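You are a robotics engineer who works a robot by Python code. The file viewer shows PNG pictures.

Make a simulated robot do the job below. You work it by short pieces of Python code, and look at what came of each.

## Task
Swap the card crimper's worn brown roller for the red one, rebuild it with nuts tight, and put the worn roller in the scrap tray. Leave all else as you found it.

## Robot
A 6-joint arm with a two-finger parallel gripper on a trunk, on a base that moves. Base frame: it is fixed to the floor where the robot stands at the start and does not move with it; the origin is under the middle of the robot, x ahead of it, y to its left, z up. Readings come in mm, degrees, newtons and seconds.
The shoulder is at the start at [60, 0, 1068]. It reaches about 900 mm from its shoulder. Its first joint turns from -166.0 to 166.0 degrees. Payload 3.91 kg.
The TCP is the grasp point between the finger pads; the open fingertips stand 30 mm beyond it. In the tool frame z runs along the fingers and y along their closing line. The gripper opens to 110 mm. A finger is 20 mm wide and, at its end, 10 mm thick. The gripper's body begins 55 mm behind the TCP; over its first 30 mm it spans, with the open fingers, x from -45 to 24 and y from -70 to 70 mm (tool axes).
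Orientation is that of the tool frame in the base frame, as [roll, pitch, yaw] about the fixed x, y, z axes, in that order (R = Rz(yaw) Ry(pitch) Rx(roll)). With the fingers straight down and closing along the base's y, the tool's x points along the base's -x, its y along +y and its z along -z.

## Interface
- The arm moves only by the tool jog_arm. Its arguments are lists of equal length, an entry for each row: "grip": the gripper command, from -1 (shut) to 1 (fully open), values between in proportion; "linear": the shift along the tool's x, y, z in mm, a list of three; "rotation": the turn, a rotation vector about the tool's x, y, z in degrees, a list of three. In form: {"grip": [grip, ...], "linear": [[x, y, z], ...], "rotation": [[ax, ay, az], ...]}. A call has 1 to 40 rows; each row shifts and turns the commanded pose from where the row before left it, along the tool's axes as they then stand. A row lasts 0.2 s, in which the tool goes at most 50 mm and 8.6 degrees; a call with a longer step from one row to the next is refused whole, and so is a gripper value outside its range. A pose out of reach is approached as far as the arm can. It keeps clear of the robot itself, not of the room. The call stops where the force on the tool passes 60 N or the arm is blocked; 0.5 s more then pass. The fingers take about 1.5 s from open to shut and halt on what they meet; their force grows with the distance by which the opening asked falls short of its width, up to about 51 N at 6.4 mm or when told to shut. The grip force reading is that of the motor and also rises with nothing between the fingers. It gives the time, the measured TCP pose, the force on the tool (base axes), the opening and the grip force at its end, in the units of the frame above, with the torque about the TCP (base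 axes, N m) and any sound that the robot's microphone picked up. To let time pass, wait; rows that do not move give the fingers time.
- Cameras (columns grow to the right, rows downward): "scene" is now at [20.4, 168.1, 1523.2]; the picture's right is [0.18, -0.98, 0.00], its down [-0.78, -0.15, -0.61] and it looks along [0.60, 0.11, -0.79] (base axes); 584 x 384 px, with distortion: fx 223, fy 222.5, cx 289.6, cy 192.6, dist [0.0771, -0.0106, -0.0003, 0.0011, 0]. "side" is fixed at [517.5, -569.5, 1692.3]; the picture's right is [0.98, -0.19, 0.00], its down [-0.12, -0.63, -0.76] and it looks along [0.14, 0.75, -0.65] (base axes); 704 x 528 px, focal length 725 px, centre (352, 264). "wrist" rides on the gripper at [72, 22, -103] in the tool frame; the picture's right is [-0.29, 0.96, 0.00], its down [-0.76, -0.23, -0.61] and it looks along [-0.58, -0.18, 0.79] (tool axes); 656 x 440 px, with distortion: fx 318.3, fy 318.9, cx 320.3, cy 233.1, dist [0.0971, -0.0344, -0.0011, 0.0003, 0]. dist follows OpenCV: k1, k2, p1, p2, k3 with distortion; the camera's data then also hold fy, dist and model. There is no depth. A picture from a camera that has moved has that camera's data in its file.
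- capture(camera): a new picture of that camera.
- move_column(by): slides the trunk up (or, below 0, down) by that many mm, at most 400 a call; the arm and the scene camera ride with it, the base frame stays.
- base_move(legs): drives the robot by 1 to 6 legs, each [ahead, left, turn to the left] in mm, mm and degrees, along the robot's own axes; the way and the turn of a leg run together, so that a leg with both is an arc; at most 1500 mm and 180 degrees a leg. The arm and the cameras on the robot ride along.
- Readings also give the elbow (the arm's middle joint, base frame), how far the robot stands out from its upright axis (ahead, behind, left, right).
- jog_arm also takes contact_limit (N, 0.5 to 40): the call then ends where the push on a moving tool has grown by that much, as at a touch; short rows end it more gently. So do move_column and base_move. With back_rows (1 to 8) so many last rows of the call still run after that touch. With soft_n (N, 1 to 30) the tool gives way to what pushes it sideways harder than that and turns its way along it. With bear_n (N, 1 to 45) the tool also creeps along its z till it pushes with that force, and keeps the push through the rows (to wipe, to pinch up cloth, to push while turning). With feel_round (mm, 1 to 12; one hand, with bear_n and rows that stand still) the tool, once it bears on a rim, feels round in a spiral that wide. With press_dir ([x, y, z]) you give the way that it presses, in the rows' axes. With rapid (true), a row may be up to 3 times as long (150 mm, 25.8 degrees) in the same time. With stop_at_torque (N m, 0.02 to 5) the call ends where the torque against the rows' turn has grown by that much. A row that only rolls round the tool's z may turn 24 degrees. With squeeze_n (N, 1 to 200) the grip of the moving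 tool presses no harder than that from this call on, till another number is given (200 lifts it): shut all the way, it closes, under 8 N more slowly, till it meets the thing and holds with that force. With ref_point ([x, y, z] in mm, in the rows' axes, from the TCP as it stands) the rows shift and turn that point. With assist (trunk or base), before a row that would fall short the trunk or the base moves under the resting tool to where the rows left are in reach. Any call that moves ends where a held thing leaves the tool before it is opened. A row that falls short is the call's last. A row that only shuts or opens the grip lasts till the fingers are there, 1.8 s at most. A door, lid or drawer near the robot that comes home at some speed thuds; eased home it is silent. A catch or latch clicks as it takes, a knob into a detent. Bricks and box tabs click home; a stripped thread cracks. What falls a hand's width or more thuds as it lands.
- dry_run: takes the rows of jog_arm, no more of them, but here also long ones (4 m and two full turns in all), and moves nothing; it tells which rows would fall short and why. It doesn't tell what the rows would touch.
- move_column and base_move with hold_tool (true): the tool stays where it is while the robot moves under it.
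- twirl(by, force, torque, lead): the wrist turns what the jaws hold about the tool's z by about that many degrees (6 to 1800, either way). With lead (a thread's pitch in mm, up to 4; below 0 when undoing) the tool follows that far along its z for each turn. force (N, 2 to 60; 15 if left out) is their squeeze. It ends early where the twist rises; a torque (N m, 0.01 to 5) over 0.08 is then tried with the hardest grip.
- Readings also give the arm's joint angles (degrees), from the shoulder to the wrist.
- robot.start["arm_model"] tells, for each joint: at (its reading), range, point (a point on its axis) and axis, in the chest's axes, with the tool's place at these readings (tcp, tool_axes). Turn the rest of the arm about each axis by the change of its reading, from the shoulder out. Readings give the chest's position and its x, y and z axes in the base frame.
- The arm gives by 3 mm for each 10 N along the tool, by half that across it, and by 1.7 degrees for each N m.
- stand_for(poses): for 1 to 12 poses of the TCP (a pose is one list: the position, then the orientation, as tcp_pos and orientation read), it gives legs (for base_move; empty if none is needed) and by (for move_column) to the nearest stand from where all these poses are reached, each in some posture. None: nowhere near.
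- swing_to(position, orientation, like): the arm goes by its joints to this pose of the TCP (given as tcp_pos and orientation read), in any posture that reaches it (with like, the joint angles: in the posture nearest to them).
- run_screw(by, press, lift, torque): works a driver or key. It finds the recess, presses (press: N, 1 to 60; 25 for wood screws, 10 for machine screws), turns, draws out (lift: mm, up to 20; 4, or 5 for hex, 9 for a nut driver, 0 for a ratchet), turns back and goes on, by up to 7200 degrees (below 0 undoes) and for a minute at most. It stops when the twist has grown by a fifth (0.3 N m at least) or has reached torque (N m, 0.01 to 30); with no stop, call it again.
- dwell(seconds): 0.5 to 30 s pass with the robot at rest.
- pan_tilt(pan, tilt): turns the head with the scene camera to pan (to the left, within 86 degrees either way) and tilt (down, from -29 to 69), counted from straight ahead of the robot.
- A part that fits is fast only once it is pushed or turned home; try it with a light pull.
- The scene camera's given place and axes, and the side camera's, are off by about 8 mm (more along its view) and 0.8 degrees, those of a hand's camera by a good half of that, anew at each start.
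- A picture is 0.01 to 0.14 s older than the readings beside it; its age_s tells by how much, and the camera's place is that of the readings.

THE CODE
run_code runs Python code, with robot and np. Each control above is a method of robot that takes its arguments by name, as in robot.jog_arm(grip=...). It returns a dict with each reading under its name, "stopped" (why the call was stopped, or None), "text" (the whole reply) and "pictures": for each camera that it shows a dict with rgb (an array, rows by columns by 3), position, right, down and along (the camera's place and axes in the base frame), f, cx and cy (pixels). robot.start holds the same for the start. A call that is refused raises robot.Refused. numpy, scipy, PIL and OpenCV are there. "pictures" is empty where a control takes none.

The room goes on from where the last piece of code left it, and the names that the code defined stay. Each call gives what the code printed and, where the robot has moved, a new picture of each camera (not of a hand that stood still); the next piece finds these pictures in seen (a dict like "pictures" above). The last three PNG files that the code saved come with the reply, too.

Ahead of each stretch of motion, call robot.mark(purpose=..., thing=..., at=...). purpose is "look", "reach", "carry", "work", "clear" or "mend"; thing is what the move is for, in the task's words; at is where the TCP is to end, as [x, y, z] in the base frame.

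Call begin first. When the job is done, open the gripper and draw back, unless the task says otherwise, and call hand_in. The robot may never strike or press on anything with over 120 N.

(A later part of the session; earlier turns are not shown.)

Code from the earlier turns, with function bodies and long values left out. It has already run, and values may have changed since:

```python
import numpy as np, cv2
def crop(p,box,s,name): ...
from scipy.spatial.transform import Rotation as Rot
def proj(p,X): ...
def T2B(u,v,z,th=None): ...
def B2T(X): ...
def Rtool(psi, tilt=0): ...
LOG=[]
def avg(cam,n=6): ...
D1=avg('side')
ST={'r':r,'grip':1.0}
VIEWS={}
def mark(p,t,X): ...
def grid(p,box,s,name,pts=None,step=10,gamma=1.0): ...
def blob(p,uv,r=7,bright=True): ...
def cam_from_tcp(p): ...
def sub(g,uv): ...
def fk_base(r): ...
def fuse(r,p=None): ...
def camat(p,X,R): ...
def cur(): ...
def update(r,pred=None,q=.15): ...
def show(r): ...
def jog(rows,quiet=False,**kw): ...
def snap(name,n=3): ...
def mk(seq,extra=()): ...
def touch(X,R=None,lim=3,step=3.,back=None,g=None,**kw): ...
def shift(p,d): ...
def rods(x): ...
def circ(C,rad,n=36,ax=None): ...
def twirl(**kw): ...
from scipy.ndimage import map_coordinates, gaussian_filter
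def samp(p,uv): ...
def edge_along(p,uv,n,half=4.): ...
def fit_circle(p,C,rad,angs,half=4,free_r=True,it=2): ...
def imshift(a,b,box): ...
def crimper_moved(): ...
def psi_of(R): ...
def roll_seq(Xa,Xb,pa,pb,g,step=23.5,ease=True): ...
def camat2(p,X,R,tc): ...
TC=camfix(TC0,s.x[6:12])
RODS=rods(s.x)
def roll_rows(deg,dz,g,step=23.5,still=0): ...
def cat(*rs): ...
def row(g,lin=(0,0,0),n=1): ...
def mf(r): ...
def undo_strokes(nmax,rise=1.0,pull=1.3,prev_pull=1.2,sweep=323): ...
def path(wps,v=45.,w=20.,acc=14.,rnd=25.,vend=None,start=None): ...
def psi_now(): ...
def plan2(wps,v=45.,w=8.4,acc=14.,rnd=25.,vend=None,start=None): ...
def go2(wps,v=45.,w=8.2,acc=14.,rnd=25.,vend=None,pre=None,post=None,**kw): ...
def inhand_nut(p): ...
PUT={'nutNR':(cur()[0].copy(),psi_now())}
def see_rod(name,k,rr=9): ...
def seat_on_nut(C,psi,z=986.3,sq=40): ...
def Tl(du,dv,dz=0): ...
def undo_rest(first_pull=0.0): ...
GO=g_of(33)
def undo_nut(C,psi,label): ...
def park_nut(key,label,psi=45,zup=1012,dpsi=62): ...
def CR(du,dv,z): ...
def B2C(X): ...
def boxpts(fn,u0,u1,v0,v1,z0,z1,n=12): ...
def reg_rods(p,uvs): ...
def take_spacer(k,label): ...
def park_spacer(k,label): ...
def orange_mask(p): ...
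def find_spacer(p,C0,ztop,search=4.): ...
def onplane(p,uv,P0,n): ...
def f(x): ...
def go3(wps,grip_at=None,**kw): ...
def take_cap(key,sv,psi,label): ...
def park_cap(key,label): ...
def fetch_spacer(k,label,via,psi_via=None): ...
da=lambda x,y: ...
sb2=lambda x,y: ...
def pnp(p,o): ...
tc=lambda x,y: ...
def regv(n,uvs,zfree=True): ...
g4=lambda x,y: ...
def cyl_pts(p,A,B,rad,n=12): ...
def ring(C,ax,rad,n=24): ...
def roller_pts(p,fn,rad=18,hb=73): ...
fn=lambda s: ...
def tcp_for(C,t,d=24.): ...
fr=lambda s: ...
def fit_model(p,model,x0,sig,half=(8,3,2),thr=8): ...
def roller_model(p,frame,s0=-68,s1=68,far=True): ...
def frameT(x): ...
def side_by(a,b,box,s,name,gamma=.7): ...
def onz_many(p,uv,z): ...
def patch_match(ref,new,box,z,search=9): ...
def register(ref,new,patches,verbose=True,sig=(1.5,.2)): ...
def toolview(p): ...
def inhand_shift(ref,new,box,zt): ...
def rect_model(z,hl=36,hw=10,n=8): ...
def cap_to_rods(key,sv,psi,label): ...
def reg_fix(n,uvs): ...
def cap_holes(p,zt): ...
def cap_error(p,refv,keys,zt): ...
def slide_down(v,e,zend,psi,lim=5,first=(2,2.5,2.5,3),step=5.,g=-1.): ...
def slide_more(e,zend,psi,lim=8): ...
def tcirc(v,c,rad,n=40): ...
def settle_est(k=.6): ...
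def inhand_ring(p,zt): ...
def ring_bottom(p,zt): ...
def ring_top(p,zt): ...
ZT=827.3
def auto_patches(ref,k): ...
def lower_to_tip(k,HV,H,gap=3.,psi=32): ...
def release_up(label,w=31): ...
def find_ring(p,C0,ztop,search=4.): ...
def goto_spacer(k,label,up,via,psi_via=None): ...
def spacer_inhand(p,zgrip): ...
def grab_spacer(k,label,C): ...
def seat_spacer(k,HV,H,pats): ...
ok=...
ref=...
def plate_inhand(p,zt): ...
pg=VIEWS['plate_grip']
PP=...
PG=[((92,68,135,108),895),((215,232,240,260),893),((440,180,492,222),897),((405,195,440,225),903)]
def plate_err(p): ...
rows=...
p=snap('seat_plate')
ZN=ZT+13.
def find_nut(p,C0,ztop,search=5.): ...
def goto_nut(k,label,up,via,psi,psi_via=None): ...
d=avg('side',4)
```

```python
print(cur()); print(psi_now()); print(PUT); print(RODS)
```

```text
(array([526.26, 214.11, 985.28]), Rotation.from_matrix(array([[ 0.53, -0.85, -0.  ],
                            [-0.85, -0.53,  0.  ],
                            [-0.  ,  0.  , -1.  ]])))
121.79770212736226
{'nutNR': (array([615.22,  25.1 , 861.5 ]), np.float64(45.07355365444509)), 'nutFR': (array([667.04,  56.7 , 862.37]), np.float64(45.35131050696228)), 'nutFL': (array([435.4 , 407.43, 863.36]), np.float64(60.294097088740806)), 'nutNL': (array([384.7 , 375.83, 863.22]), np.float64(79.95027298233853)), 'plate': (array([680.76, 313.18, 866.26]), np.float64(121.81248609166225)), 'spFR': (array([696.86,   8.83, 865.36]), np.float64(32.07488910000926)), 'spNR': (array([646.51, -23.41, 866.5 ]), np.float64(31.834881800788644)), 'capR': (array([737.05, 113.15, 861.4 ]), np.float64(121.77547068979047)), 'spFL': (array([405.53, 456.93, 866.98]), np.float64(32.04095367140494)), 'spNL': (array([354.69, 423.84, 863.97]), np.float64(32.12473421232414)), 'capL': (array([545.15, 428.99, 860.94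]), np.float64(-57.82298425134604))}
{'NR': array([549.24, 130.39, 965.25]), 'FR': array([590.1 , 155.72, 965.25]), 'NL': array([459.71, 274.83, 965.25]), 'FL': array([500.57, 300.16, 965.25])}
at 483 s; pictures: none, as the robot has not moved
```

```python
C,ok=goto_nut('NR','near right nut',35,T2B(540,-285,1012),135,130); print(ok, ST['r']['joints'] if 'joints' in ST['r'] else ST['r'].keys())
```

```text
t 486.1 stop None | T [ 536.53 -302.57  887.38] inn [ 1.5   2.15 -0.12] psi 135.0 lean [0.29 0.03] F [ 0.02 -0.72  0.2 ] M [0.0, -0.01, 0.0] w 37.4 gf 0.1
nut [ 535.61 -304.5   840.3 ] [ 535.04 -304.73  861.5 ] 12.943537366461353 0.08919440651847665 9.91229293779899
True dict_keys(['stopped', 'text', 'time_s', 'tcp_pos', 'orientation', 'ft_force', 'moment', 'width', 'grasp_force', 'joint angles', 'elbow', "joints allow a turn about the tool's z of", 'trunk travel left (down, up)', 'robot x, y, heading', 'stands out', 'chest position', 'chest axes', 'head pan, tilt', 'pictures'])
at 486 s; pictures: scene, wrist, side, b.png
```

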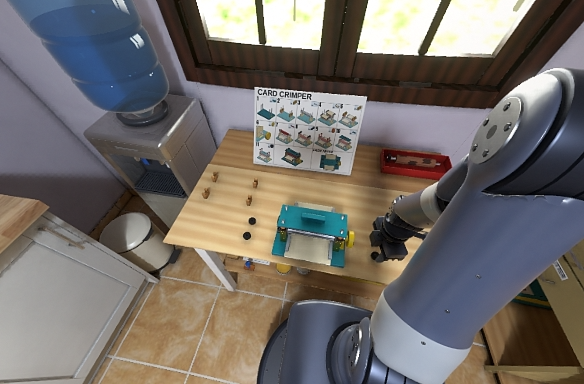

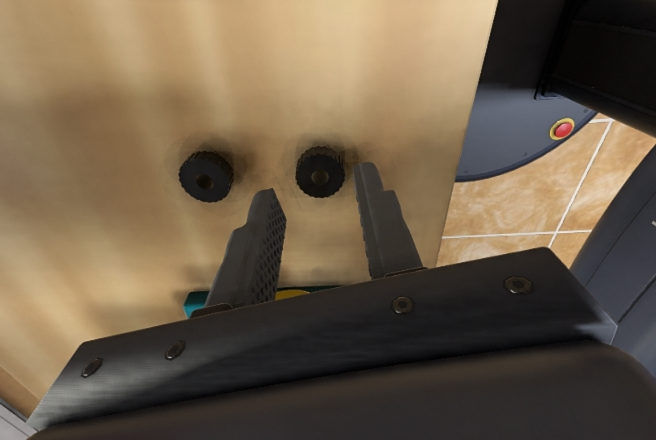

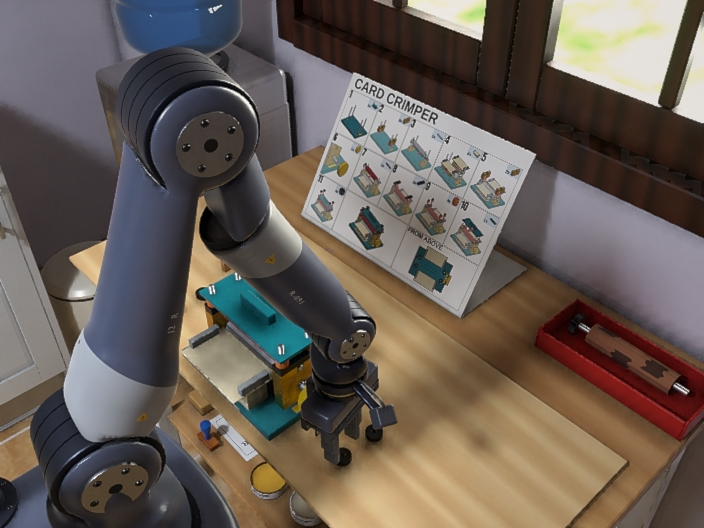

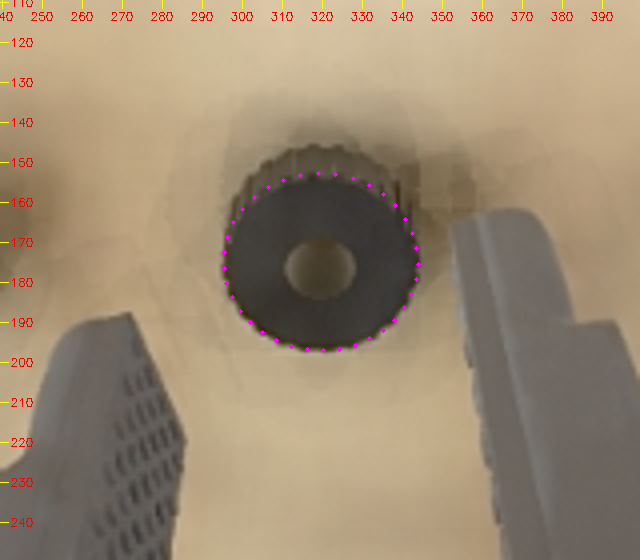

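```python
def pick_nut(k,C,psi,label):
    settle_est()
    X=np.r_[C[:2],860.8]; mark('reach',label,X)
    r=go2([(X,psi,None)],v=12,acc=6,vend=3)
    r=jog(row(-1.),squeeze_n=20)
    p=snap('held'+k); return p
p=pick_nut('NR',C,135,'near right nut')
H,rad=inhand_nut(p); print(H,rad, ST['r']['joint angles'])
Cn=p['X']+p['R'].apply(H)
grid(p,(260,150,400,280),5,'b.png',np.r_[proj(p,circ(Cn,4.25)),proj(p,circ(Cn,12.75))],gamma=.6)
```

```text
t 487.1 stop None | T [ 536.47 -304.66  860.67] inn [ 1.62 -0.29 -0.24] psi 135.0 lean [-0.16 -0.06] F [-0.33  0.79 -0.4 ] M [-0.01, 0.01, -0.03] w 37.4 gf 0.0
t 488.4 stop None | T [ 536.97 -304.6   860.82] inn [1.26 0.15 0.37] psi 135.0 lean [-0.25 -0.12] F [-1.18 -0.56  1.  ] M [-0.01, -0.01, -0.03] w 25.1 gf 20.0
    ['mean force: [-0.1, -0.32, 0.66]']
[-2.24 -0.46 21.  ] 4.556378232019376 [11.2, 34.6, 0.0, 121.1, -0.5, 24.5, -114.0]
at 488 s; pictures: scene, wrist, side, b.png
```

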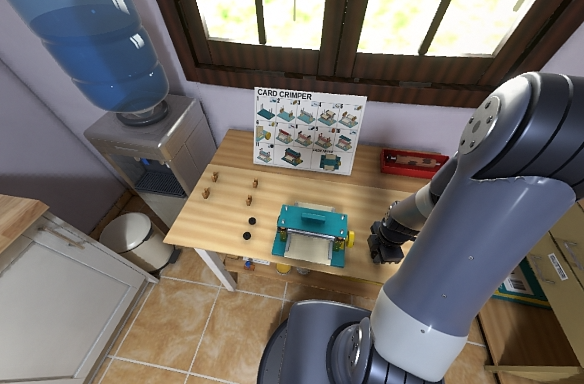

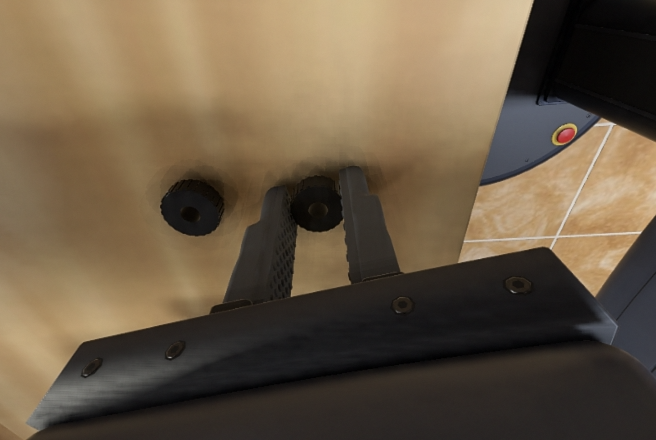

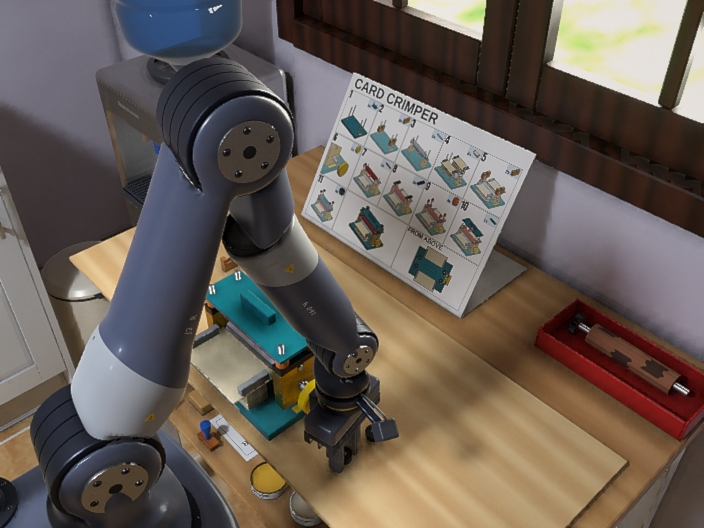

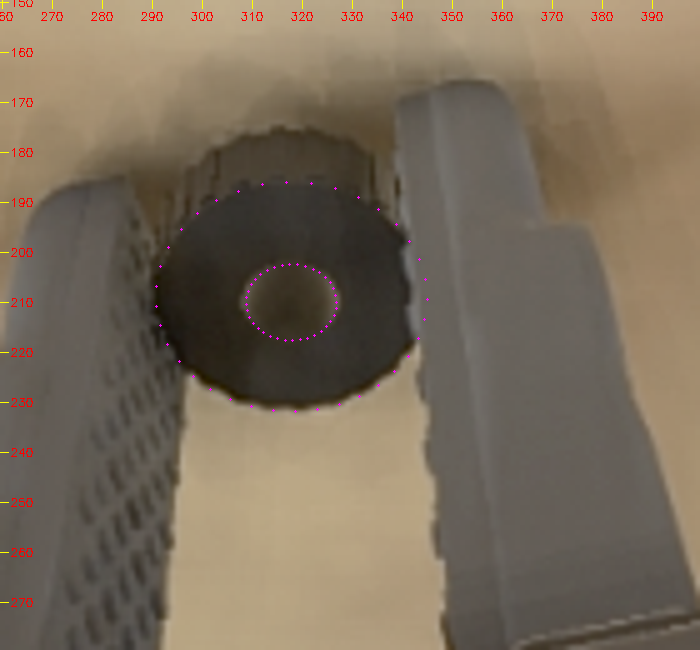

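```python
print(list(VIEWS.keys()))
for n in VIEWS:
    if 'nut' in n.lower() or 'held' in n.lower() or n[:2] in('NR','FR','NL','FL'):
        v=VIEWS[n]
        try:
            print(n,v.get('w'),B2T(v['X']).round(1),inhand_nut(v) if v.get('w') and abs(v['w']-25)<1.5 else '')
        except Exception as e: print(n,'err',e)
```

```text
['h0', 'W', 'h1', 'h2', 'h3', 't1', 't2', 't3', 't4', 'p1', 'p2', 'put_nutNR', 'f1', 'put_nutFR', 'f2', 'f3', 'put_nutFL', 'f4', 'f5', 'put_nutNL', 'g1', 'plate_grip', 'plate_up', 'plate_down', 'put_plate', 's1', 'grip_spFR', 'hold_spFR', 'put_spFR', 'hov_spNR', 'grip_spNR', 'hold_spNR', 'put_spNR', 'hov_capR', 'grip_capR', 'up_capR', 'hold_capR', 'put_capR', 'hov_spFL', 'grip_spFL', 'hold_spFL', 'put_spFL', 'hov_spNL', 'grip_spNL', 'hold_spNL', 'put_spNL', 'hov_capL', 'grip_capL', 'up_capL', 'hold_capL', 'put_capL', 'hov_worn', 'grip_worn', 'up_worn', 'tray1', 'tray2', 'hov_red', 'grip_red', 'up_red', 'hov_ins0', 'hov_ins1', 'ins2', 'rel_red', 'pick_capL0', 'pick_capL1', 'pick_capL2', 'hold2_capL', 'hov2_capL', 'seat_capL', 'rel_capL', 'pick_capR0', 'hold2_capR', 'hov2_capR0', 'hov2_capR1', 'mid_capR', 'seat_capR', 'rel_capR', 'pick_spFR', 'hold2_spFR', 'hov2_spFR', 'hov3_spFR', 'hov4_spFR', 'seat_spFR', 'pick_spNR', 'hold2_spNR', 'hov2_spNR', 'hov3_spNR', 'seat_spNR', 'pick_spFL', 'hold2_spFL', 'hov2_spFL', 'hov3_spFL', 'seat_spFL', 'pick_spNL', 'hold2_spNL', 'hov2_spNL', 'hov3_spNL', 'seat_spNL', 'pick_plate', 'pick_plate1', 'hold2_plate', 'hov2_plate', 'hov3_plate', 'seat_plate', 'pick_nutNR', 'heldNR']
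put_nutNR 37.4 [ 535.2 -304.6  861.3] 
put_nutFR 37.0 [ 595.7 -305.2  862.4] 
put_nutFL 37.4 [584.9 114.3 863.1] 
put_nutNL 37.4 [525.7 114.7 862.7] 
pick_nutNR 37.4 [ 536.5 -302.6  887.4] 
heldNR 25.1 [ 537.  -304.6  860.8] (array([-2.24, -0.46, 21.  ]), np.float64(4.556378232019376))
at 488 s; pictures: none, as the robot has not moved
```

```python
ims=[]
for n in ['h3','t1','t2','t3','t4','p1','p2','f1','f2','f3','f4','f5','heldNR']:
    v=VIEWS[n]
    try: print(n,v.get('w'),B2T(v['X']).round(1),inhand_nut(v))
    except Exception as e: print(n,'err',e)
from PIL import Image
tiles=[np.array(Image.fromarray(VIEWS[n]['rgb'][150:260,270:380]).resize((330,330),Image.BICUBIC)) for n in ['t1','t2','t3','t4','p1','f1','f3','heldNR']]
im=np.vstack([np.hstack(tiles[:4]),np.hstack(tiles[4:])]); Image.fromarray((255*(im/255.)**.6).astype(np.uint8)).save('a.png')
print(TC)
print(LOG[-1])
```

```text
h3 41.9 [ 538.4 -181.   983.2] (array([ 1.65, -0.32, 20.99]), np.float64(3.1794244304191053))
t1 40.1 [ 534.8 -180.5  986.5] (array([-0.22,  0.04, 21.  ]), np.float64(3.078358422616582))
t2 36.2 [ 536.7 -181.8  985.9] (array([-1.35, -2.22, 20.99]), np.float64(3.0482041497541896))
t3 24.8 [ 534.9 -180.   989.4] (array([-1.47, -0.31, 21.  ]), np.float64(4.395067282013451))
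t4 25.2 [ 534.3 -180.2  993.3] (array([-0.71, -0.32, 21.  ]), np.float64(4.324188008794164))
p1 25.2 [ 535.1 -305.2  874.7] (array([-0.71, -0.39, 21.  ]), np.float64(4.413048353128591))
p2 25.2 [ 535.  -304.7  861.5] (array([-1.3 , -0.49, 20.99]), np.float64(4.49774055625433))
f1 37.4 [ 582.6 -180.3 1006.1] (array([ 3.46,  0.44, 21.01]), np.float64(3.9250388980776956))
f2 37.0 [ 583.7   -9.8 1005.9] (array([ 2.32,  0.82, 20.99]), np.float64(4.237425466843526))
f3 25.4 [583.2 -10.8 994.9] (array([ 1.23, -0.08, 21.  ]), np.float64(4.267977022837878))
f4 37.4 [ 533.6   -9.7 1005.6] (array([-8.2 , -2.56, 21.04]), np.float64(9.697257981059852))
f5 25.0 [535.8 -10.  995.1] (array([-0.17, -0.06, 21.  ]), np.float64(4.262253096177963))
heldNR 25.1 [ 537.  -304.6  860.8] (array([-2.24, -0.46, 21.  ]), np.float64(4.556378232019376))
{'position': array([  75.8 ,   24.13, -105.02]), 'right': array([-0.28,  0.96,  0.  ]), 'down': array([-0.76, -0.23, -0.6 ]), 'along': array([-0.58, -0.17,  0.8 ]), 'f': 318.3, 'cx': 320.3, 'cy': 233.1, 'fy': 318.9, 'dist': array([ 0.1 , -0.03, -0.  ,  0.  ,  0.  ]), 'model': 'radial', 'age_s': 0.028, 'rgb': array([[[183, 157, 129],
        [182, 156, 127],
        [182, 156, 127],
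        ...,
        [217, 210, 182],
        [215, 208, 180],
        [214, 207, 179]],

       [[185, 157, 130],
        [183, 155, 127],
        [182, 154, 125],
        ...,
        [216, 210, 182],
        [215, 208, 180],
        [215, 207, 179]],

       [[184, 156, 128],
        [185, 156, 127],
        [181, 152, 123],
        ...,
        [213, 207, 180],
        [212, 204, 178],
        [210, 202, 176]],

       ...,

       [[133, 127, 141],
        [133, 127, 141],
        [132, 127, 141],
        ...,
        [ 75,  82, 104],
        [ 74,  81, 103],
        [ 75,  81, 103]],

       [[134, 128, 142],
        [135, 129, 143],
        [134, 129, 143],
        ...,
        [ 76,  83, 104],
        [ 75,  82, 104],
        [ 76,  82, 105]],

       [[136, 129, 144],
        [135, 129, 144],
        [134, 129, 143],
        ...,
        [ 75,  82, 103],
        [ 76,  82, 104],
        [ 75,  80, 103]]], shape=(440, 656, 3), dtype=uint8), 'X': array([ 436.4, -154.5, 1140.8]), 'R': Rotation.from_matrix(array([[-1.,  0.,  0.],
                            [ 0.,  1.,  0.],
                            [-0.,  0., -1.]])), 'w': 109.9}
time_s: 488.4
tcp_pos: [617.3, 27.3, 860.9]
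orientation: [179.6, -0.1, -45.0]
ft_force: [-0.7, -1.1, 1.0]
mean force: [-0.1, -0.32, 0.66]
moment: [-0.01, -0.01, -0.03]
width: 25.1
grasp_force: 20.0
joint angles: [11.2, 34.6, 0.0, 121.1, -0.5, 24.5, -114.0]
elbow: [514.5, -16.0, 1386.2]
joints allow a turn about the tool's z of: [280.0, -60.0]
trunk travel left (down, up): [-509.0, 81.0]
robot x, y, heading: [292.8, -106.3, 31.7]
stands out: [407.0, 296.0, 296.0, 296.0]
chest position: [294.3, -105.6, 1068.6]
chest axes: [[0.8497, 0.5273, -0.0005], [-0.5273, 0.8497, -0.0003], [0.0003, 0.0005, 1.0]]
head pan, tilt: [10.6, 52.4]
at 488 s; pictures: a.png
```

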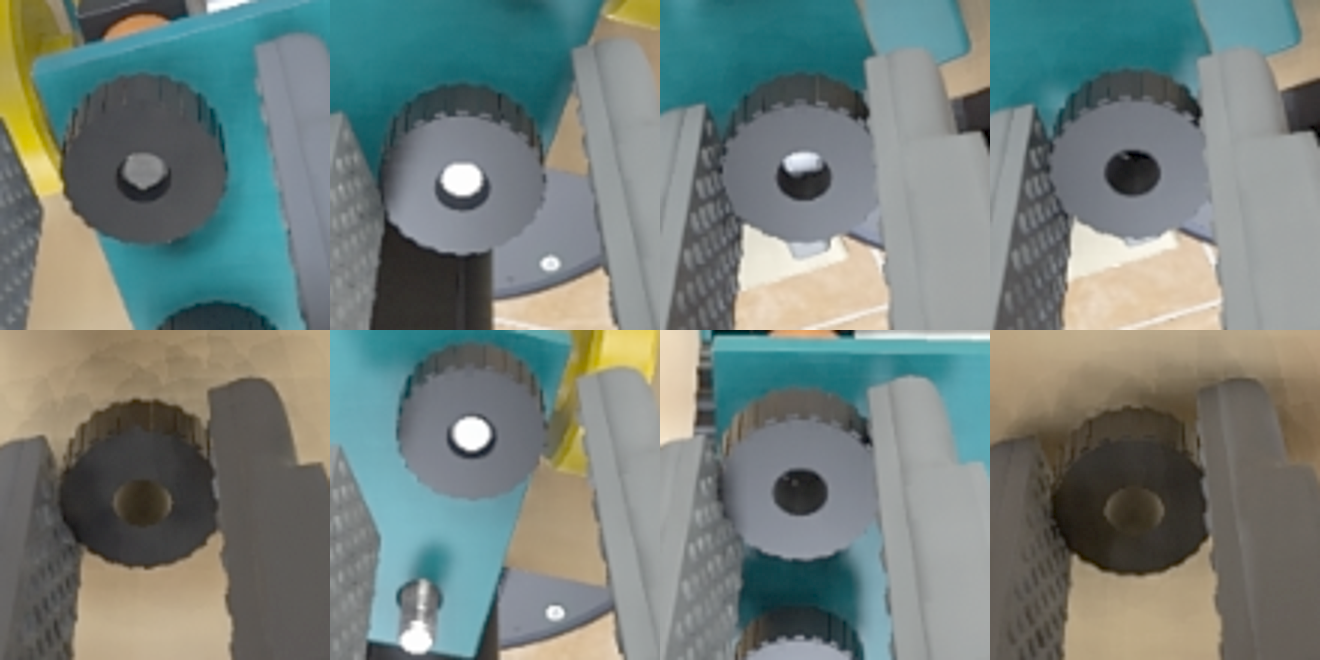

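```python
def nutH(p,ztop):
    C=p['X']+p['R'].apply([0,0,ztop]); C,rad,e=fit_circle(p,C,4.1,np.arange(0,360,12),half=4); h=p['R'].inv().apply(C-p['X']); return np.array([h[0],h[1],ztop+13])
HN={}
HN['NR']=nutH(VIEWS['heldNR'],20.5); print(HN)
def carry_nut(k,psi,label,via=()):
    X0=cur()[0]; H=HN[k]; Xe=RODS[k]-Rtool(psi).apply(H)
    mark('carry',label,np.r_[Xe[:2],992.])
    r=go2([(X0+[0,0,60],None,None),*via,(Xe+[0,0,42],psi,None),(Xe+[0,0,28],psi,None)],rnd=35,vend=4)
    p=snap('hov_nut'+k); print(r['joint angles'])
    uv=proj(p,RODS[k])[0]; print('pred',uv,'blob',blob(p,uv,7))
    grid(p,(260,110,380,250),6,'b.png',proj(p,circ(RODS[k],3.4)),gamma=.8)
    return p
p=carry_nut('NR',207,'near right nut',via=[(T2B(536,-290,1035),175,None)])
```

```text
{'NR': array([-1.93, -0.35, 33.5 ])}
t 491.7 stop None | T [ 534.52 -181.8  1025.16] inn [-2.25 -0.8  -1.59] psi -152.7 lean [-0.06  0.11] F [-0.23  0.38  0.4 ] M [-0.03, 0.02, 0.01] w 25.1 gf 20.0
[-12.9, 8.0, 0.0, 113.8, 0.2, 58.2, -162.8]
pred [315.57 168.69] blob [314.96 167.79]
at 492 s; pictures: scene, wrist, side, b.png
```

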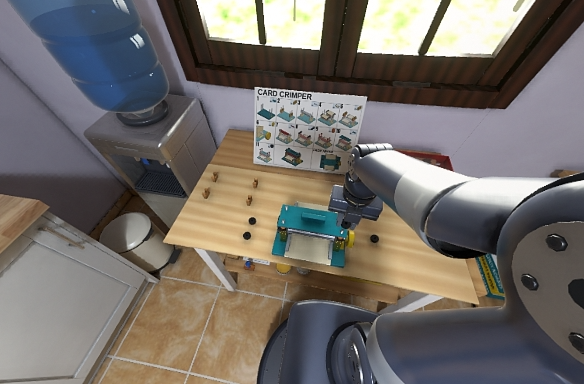

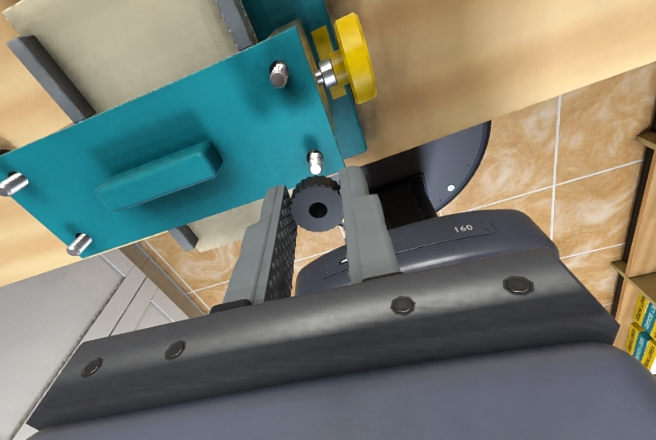

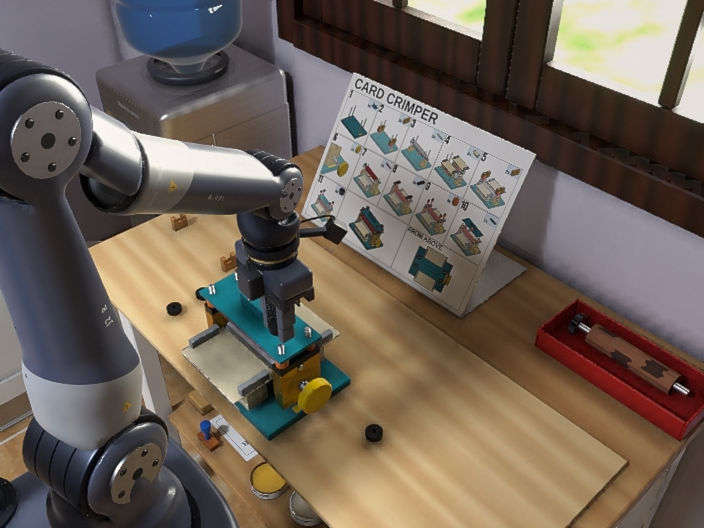

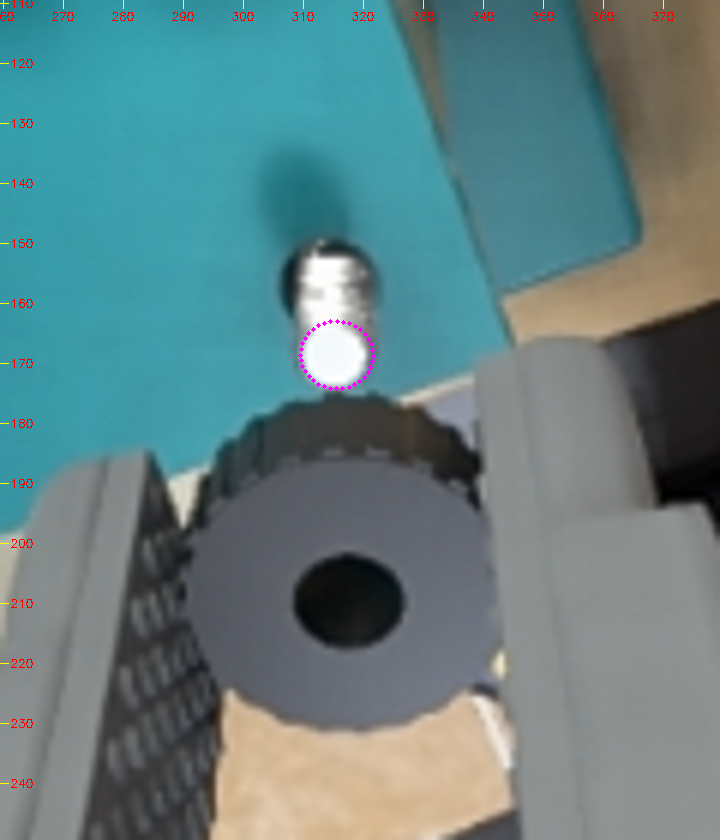

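```python
_psi_old=psi_now
def psi_now():
    p_=_psi_old(); j=ST['r']['joint angles']; ref=31.7-j[0]-j[6]
    return p_+360*round((ref-p_)/360)
print(psi_now())
p=VIEWS['hov_nutNR']
HV=regv('hov_nutNR',[(RODS['NR'],np.array([315.2,168.6]))])
h2=nutH(p,20.5); print(h2); HN['NR']=h2
r=lower_to_tip('NR',HV,HN['NR'],3.,207)
p2=snap('low_nutNR')
v=register(HV,p2,[((270,22,305,48),953.),((195,138,228,175),971.),((265,60,295,92),958.),((95,180,125,215),971.)])
E=RODS['NR']-(v['X']+v['R'].apply(HN['NR'])); print('E',B2T(E))
```

```text
207.34350443370178
hov_nutNR [-0.11 -0.16  0.02] [-0.  0.  0.] 0.017191547861784784
[-1.88 -0.36 33.5 ]
t 492.9 stop None | T [ 536.28 -181.14 1001.9 ] inn [-0.83 -0.26  0.29] psi -153.1 lean [-0.02  0.03] F [-0.16 -0.25  0.3 ] M [0.01, 0.02, 0.04] w 25.1 gf 20.2
reg [-0.15  0.07  0.26] [-0.18 -0.06 -0.13] cc [0.88, 0.88, 0.91, 0.91] res 1.0658891794577983
E [ 0.63  0.16 -3.41]
at 493 s; pictures: scene, wrist, side
```

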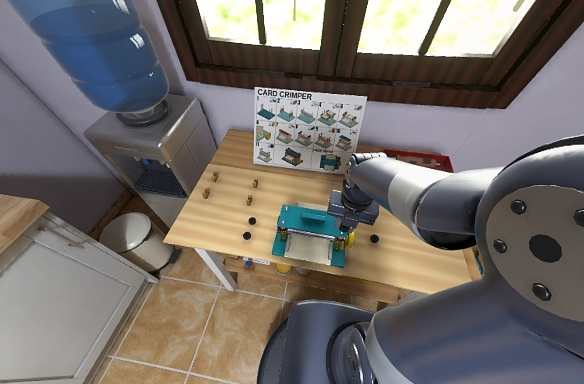

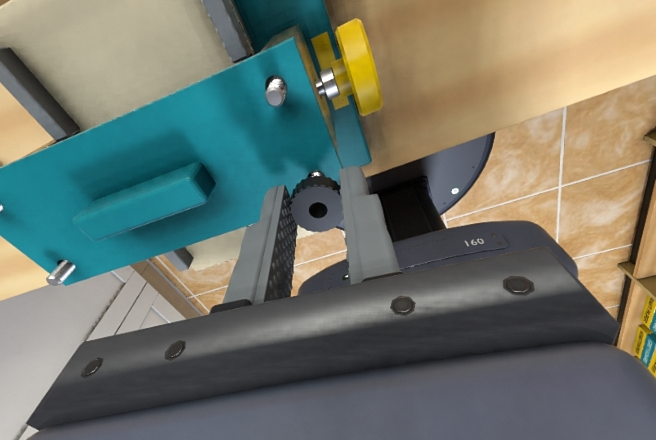

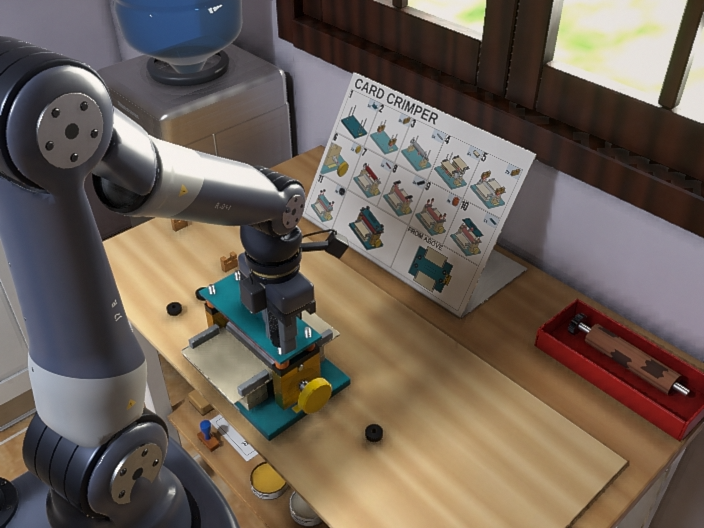

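```python
r=slide_down(v,E,988.,207,lim=3,first=(2,2,2,2))
p=snap('on_nutNR'); print(nutH(p,20.5))
grid(p,(260,140,380,250),6,'b.png',None,gamma=.8)
```

```text
t 494.1 stop stopped in row 3: the force on the tool changed by as much as was asked; the commanded pose now lies on the row's line, as far along as the tool got | T [ 537.36 -181.71  998.79] inn None psi -153.2 lean [-0.15  0.02] F [-1.01  1.22  0.9 ] M [-0.02, 0.06, 0.02] w 25.1 gf 19.6
    ["stopped in row 3: the force on the tool changed by as much as was asked; the commanded pose now lies on the row's line, as far along as the tool got"]
[-1.89 -0.38 33.5 ]
at 494 s; pictures: scene, wrist, side, b.png
```

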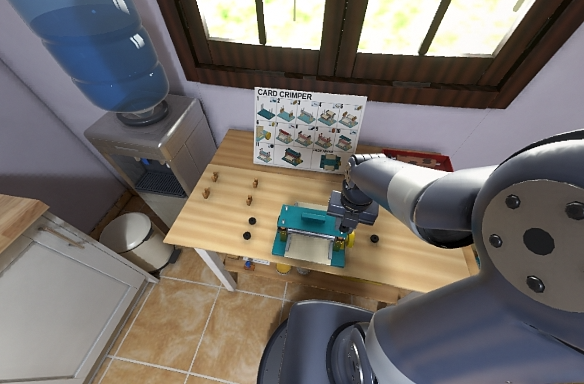

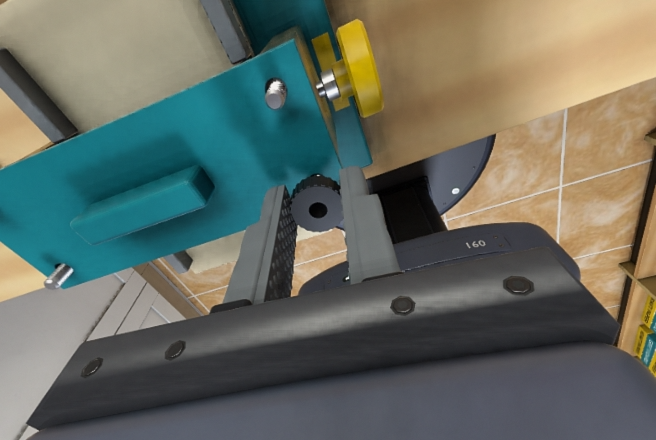

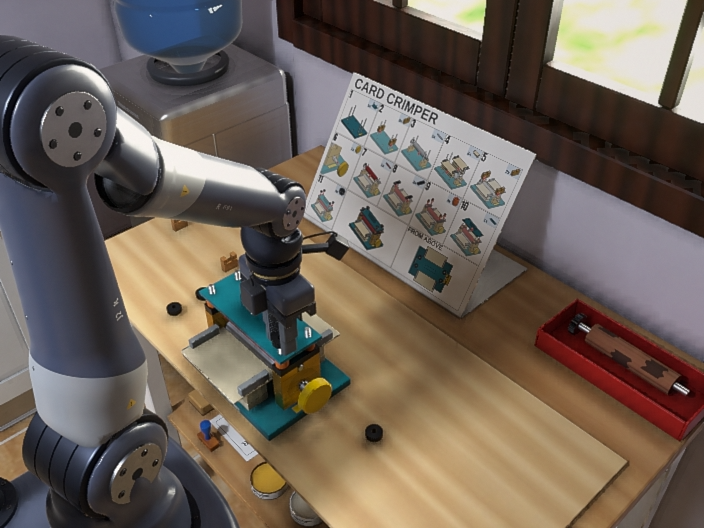

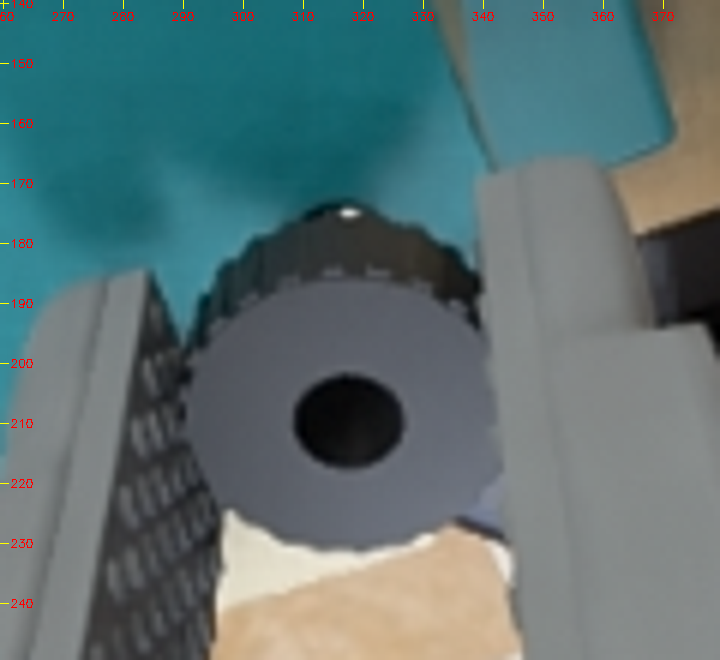

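```python
PT_NR=[((270,22,305,48),953.),((195,138,228,175),971.),((265,60,295,92),958.),((95,180,125,215),971.)]
v=register(HV,VIEWS['on_nutNR'],PT_NR)
E=RODS['NR']-(v['X']+v['R'].apply(HN['NR'])); print('E',B2T(E))
print(ST['r']['text'])
```

```text
reg [-0.83  0.84  0.26] [-0.18 -0.06 -0.03] cc [0.83, 0.87, 0.9, 0.87] res 1.2880256657860798
E [ 0.3  -0.04 -0.31]
time_s: 494.1
tcp_pos: [552.9, 131.4, 998.8]
orientation: [-180.0, 0.2, 26.8]
ft_force: [-1.5, 0.5, 0.9]
moment: [-0.02, 0.06, 0.02]
width: 25.1
grasp_force: 19.6
joint angles: [-12.9, 11.6, 0.0, 115.6, 0.2, 52.9, -162.3]
elbow: [375.6, -42.6, 1431.3]
joints allow a turn about the tool's z of: [330.0, -10.0]
trunk travel left (down, up): [-508.0, 82.0]
robot x, y, heading: [292.7, -106.3, 31.7]
stands out: [443.0, 296.0, 296.0, 296.0]
chest position: [293.8, -105.5, 1068.6]
chest axes: [[0.8496, 0.5274, -0.0001], [-0.5274, 0.8496, -0.0007], [-0.0003, 0.0006, 1.0]]
head pan, tilt: [10.6, 52.4]
stopped in row 3: the force on the tool changed by as much as was asked; the commanded pose now lies on the row's line, as far along as the tool got
at 494 s; pictures: none, as the robot has not moved
```

```python
r=jog(row(-1.,n=3),bear_n=5,feel_round=1.5)
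print(r['text'])
p=snap('on2_nutNR'); print(nutH(p,20.5))
v=register(HV,p,PT_NR); E=RODS['NR']-(v['X']+v['R'].apply(HN['NR'])); print('E',B2T(E))
grid(p,(260,140,380,250),6,'b.png',None,gamma=.8)
```

```text
t 497.5 stop stopped in row 3: it sank and bears again, or is held from two sides; the commanded pose is now the measured one | T [ 536.26 -179.93  990.31] inn None psi -153.1 lean [ 0.42 -0.37] F [-1.48  1.4   1.5 ] M [0.04, 0.02, -0.04] w 25.1 gf 19.1
    ['mean force: [-1.43, -0.45, 2.8]', 'the tool went since the first touch: [-1.3, -0.1, -8.0]', 'stopped in row 3: it sank and bears again, or is held from two sides; the commanded pose is now the measured one']
time_s: 497.5
tcp_pos: [550.8, 132.4, 990.9]
orientation: [179.7, -0.4, 26.9]
ft_force: [-2.0, 0.4, 1.5]
mean force: [-1.43, -0.45, 2.8]
moment: [0.04, 0.02, -0.04]
width: 25.1
grasp_force: 19.1
joint angles: [-13.5, 12.3, 0.0, 116.6, -0.5, 50.7, -161.2]
elbow: [379.3, -40.3, 1431.2]
joints allow a turn about the tool's z of: [330.0, -10.0]
the tool went since the first touch: [-1.3, -0.1, -8.0]
trunk travel left (down, up): [-508.0, 82.0]
robot x, y, heading: [292.8, -106.3, 31.7]
stands out: [441.0, 296.0, 296.0, 296.0]
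chest position: [293.8, -105.4, 1068.5]
chest axes: [[0.8496, 0.5274, -0.0001], [-0.5274, 0.8496, -0.0007], [-0.0003, 0.0006, 1.0]]
head pan, tilt: [10.6, 52.4]
stopped in row 3: it sank and bears again, or is held from two sides; the commanded pose is now the measured one
[-1.88 -0.35 33.5 ]
reg [-0.87 -0.18  0.72] [-0.27 -0.08 -0.08] cc [0.94, 0.81, 0.89, 0.93] res 1.5727891559539273
E [ 1.13 -0.53  7.74]
at 498 s; pictures: scene, wrist, side, b.png
```

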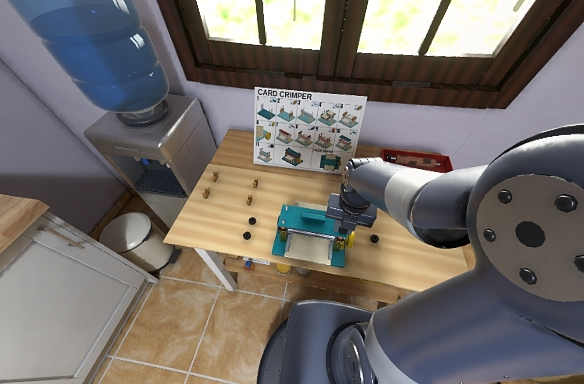

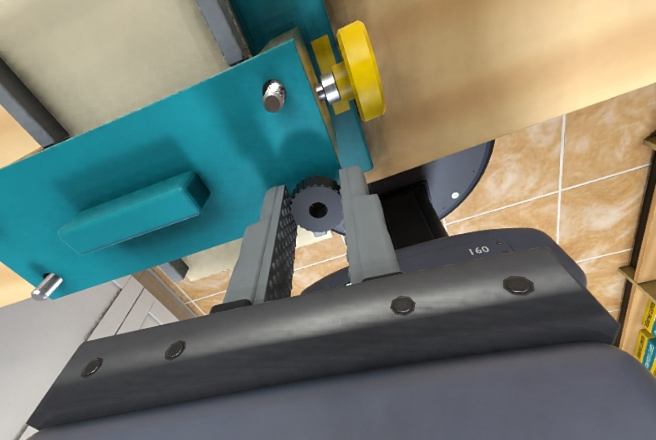

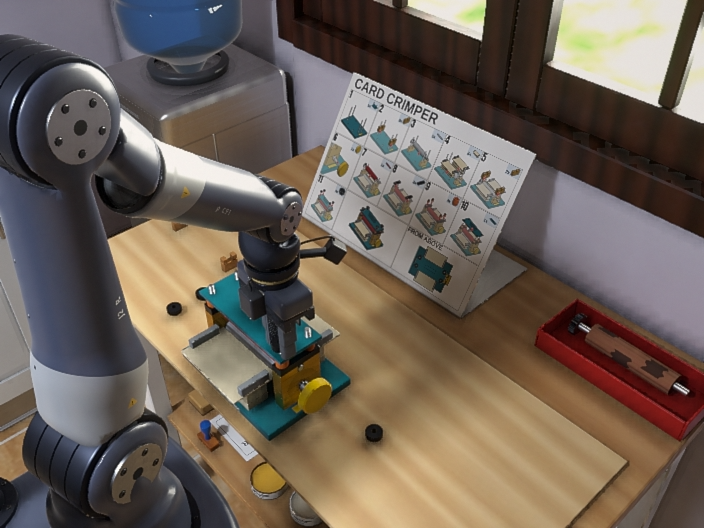

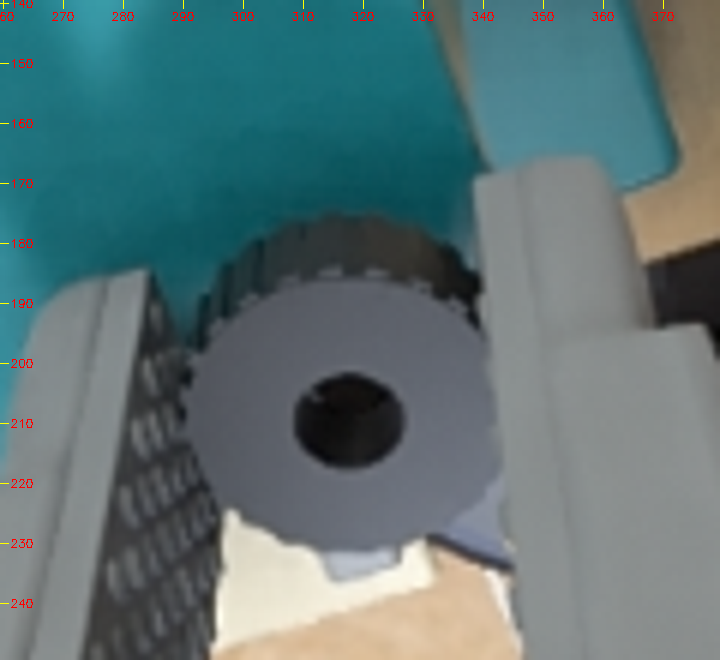

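```python
def stroke_rows(deg,dz,H=(0,0),g=-1.,level=False,extra=0.,step=23.5,still=2,shift=None):
    rows=roll_rows(deg-(7 if level else 0),dz,g,step,still); h=np.array([H[0],H[1],0.])
    if level:
        X,R=cur(); R1=Rtool(psi_now()-7); R1=Rot.concatenate([R1,R*Rot.from_euler('z',7,degrees=True)]).mean([.7,.3])
        h3=h+[0,0,27]; X1=X+R.apply(h3)-R1.apply(h3)-[0,0,extra]+(0 if shift is None else shift)
        first=mk([(X1,R1,g)])
    for i,a in enumerate(rows['rotation']):
        d=h-Rot.from_rotvec(a,degrees=True).apply(h); rows['linear'][i]=[float(x) for x in np.array(rows['linear'][i])+d]
    return cat(first,rows) if level else rows
mark('work','near right nut',np.r_[RODS['NR'][:2],986.5])
try:
    r=jog(stroke_rows(323,-1.1,(-1.4,-.25),level=True,extra=.6),stop_at_torque=.25,squeeze_n=15)
    print(r['joint angles'])
except robot.Refused as e: print('refused',e)
p=snap('s1_nutNR'); print(nutH(p,20.5))
grid(p,(260,140,380,250),6,'b.png',None,gamma=.8)
```

```text
t 501.2 stop None | T [ 536.01 -180.1   989.15] inn [-0.35 -0.98  0.57] psi -116.2 lean [0.11 0.06] F [-0.38  0.71  3.3 ] M [-0.01, 0.02, 0.03] w 25.1 gf 15.7
    ['mean force: [-1.22, -0.4, 3.75]']
[-13.3, 12.7, 0.0, 116.5, 0.1, 50.7, 161.3]
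[-2.07 -0.41 33.5 ]
at 501 s; pictures: scene, wrist, side, b.png
```

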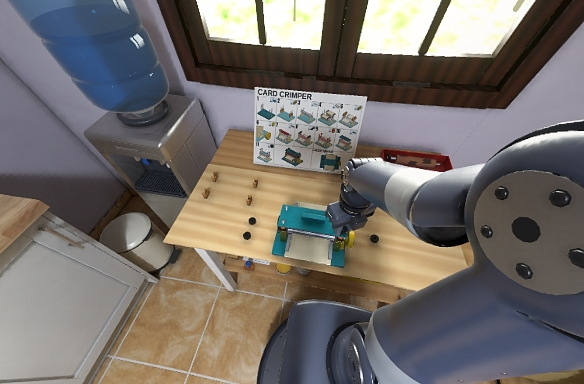

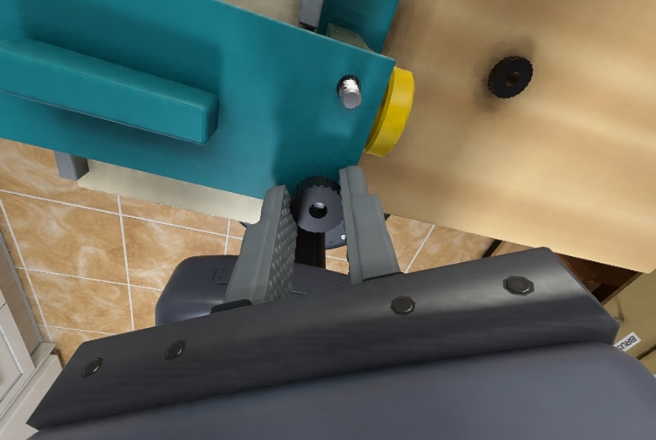

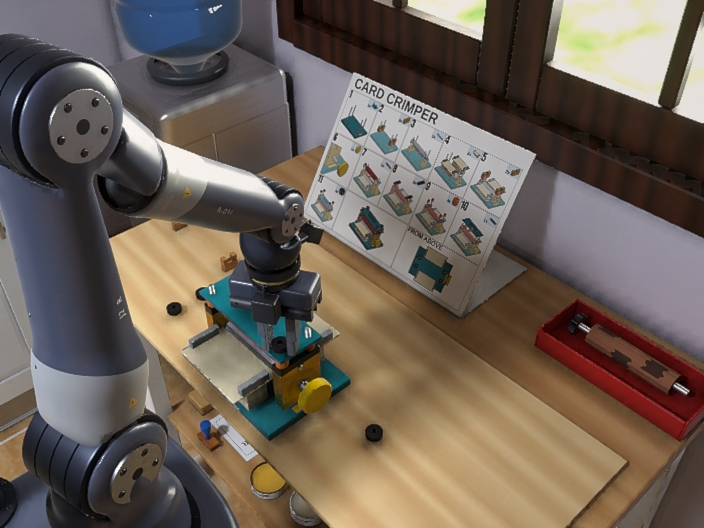

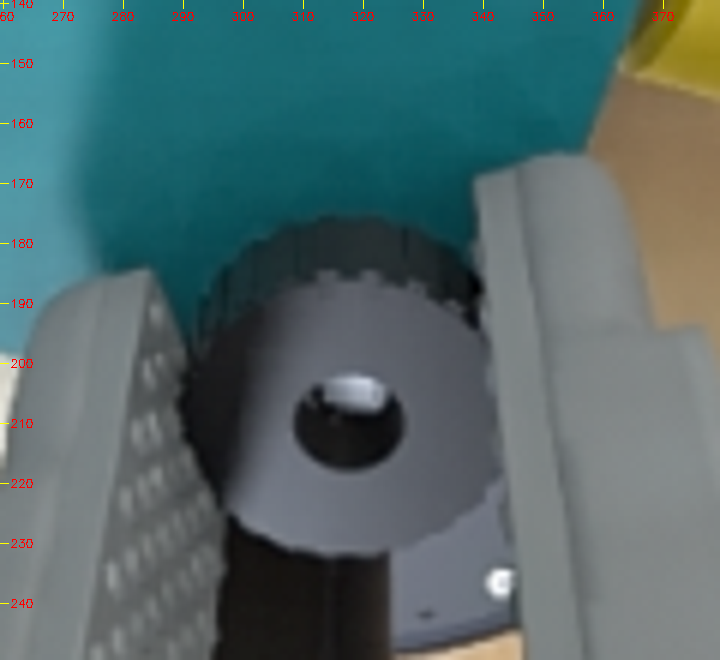

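```python
AX={'NR':T2B(534.75,-180.6,0)}
def rewind(k,z,psi0,sq=13):
    """open a little, wind back to psi0 over the rod's axis, shut"""
    X,R=cur(); deg=psi0-psi_now()
    rows=roll_rows(-deg,0,GO); D=np.r_[AX[k][:2],z]-X; Rr=R
    tot=sum(a[2] for a in rows['rotation'])
    for i,a in enumerate(rows['rotation']):
        rows['linear'][i]=[float(x) for x in Rr.inv().apply(D*a[2]/tot)]; Rr=Rr*Rot.from_rotvec(a,degrees=True)
    return jog(cat(cat(row(GO),rows),row(-1.,n=2)),squeeze_n=sq)
def run_down(k,psi0,z,nmax,tq=.1):
    for i in range(nmax):
        r=rewind(k,z,psi0); m0=r['moment'][2]
        f=mf(r); sh=.15*f[:2] if np.linalg.norm(f[:2])>3 else np.zeros(2)
        r=jog(roll_rows(323,-1.12,-1.,still=2),stop_at_torque=tq); z-=1.12*(psi0-psi_now())/323
        print('   psi',round(psi_now(),1),'z',round(z,2),'Mz',r['moment'][2],r.get('sound'))
        if r['stopped'] or np.linalg.norm(mf(r))>14: break
    return r,z
r,zN=run_down('NR',207,989.3,2)
p=snap('s3_nutNR'); print(nutH(p,20.5))
grid(p,(260,140,380,250),6,'b.png',None,gamma=.8)
```

```text
t 507.1 stop None | T [ 533.89 -180.36  988.9 ] inn [-0.88  0.24 -0.42] psi -153.0 lean [ 0.33 -0.23] F [-0.63 -2.32  1.1 ] M [-0.04, 0.0, 0.0] w 24.7 gf 11.5
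    ['mean force: [-0.04, -1.92, 1.66]']
t 510.5 stop None | T [ 534.69 -180.23  988.41] inn [0.81 0.14 0.65] psi -116.0 lean [0.19 0.02] F [0.35 0.37 3.4 ] M [0.0, 0.04, 0.01] w 24.7 gf 11.6
    ['mean force: [0.0, 1.08, 3.69]']
   psi -116.0 z 988.18 Mz 0.01 None
t 515.5 stop None | T [ 534.5  -180.56  987.28] inn [-0.25  0.04 -0.92] psi -152.8 lean [-0.01 -0.43] F [-0.53 -1.79  0.2 ] M [-0.04, -0.01, 0.01] w 24.7 gf 13.3
    ['mean force: [0.17, -1.83, 0.05]']
t 519.0 stop None | T [ 535.23 -181.16  986.11] inn [ 0.75 -0.61 -0.05] psi -116.1 lean [0.06 0.01] F [-1.64  2.09  0.1 ] M [0.03, 0.05, -0.02] w 24.6 gf 12.7
    ['mean force: [-2.49, 0.67, 0.57]']
   psi -116.1 z 987.06 Mz -0.02 None
[ 0.28 -0.1  33.5 ]
at 519 s; pictures: scene, wrist, side, b.png
```

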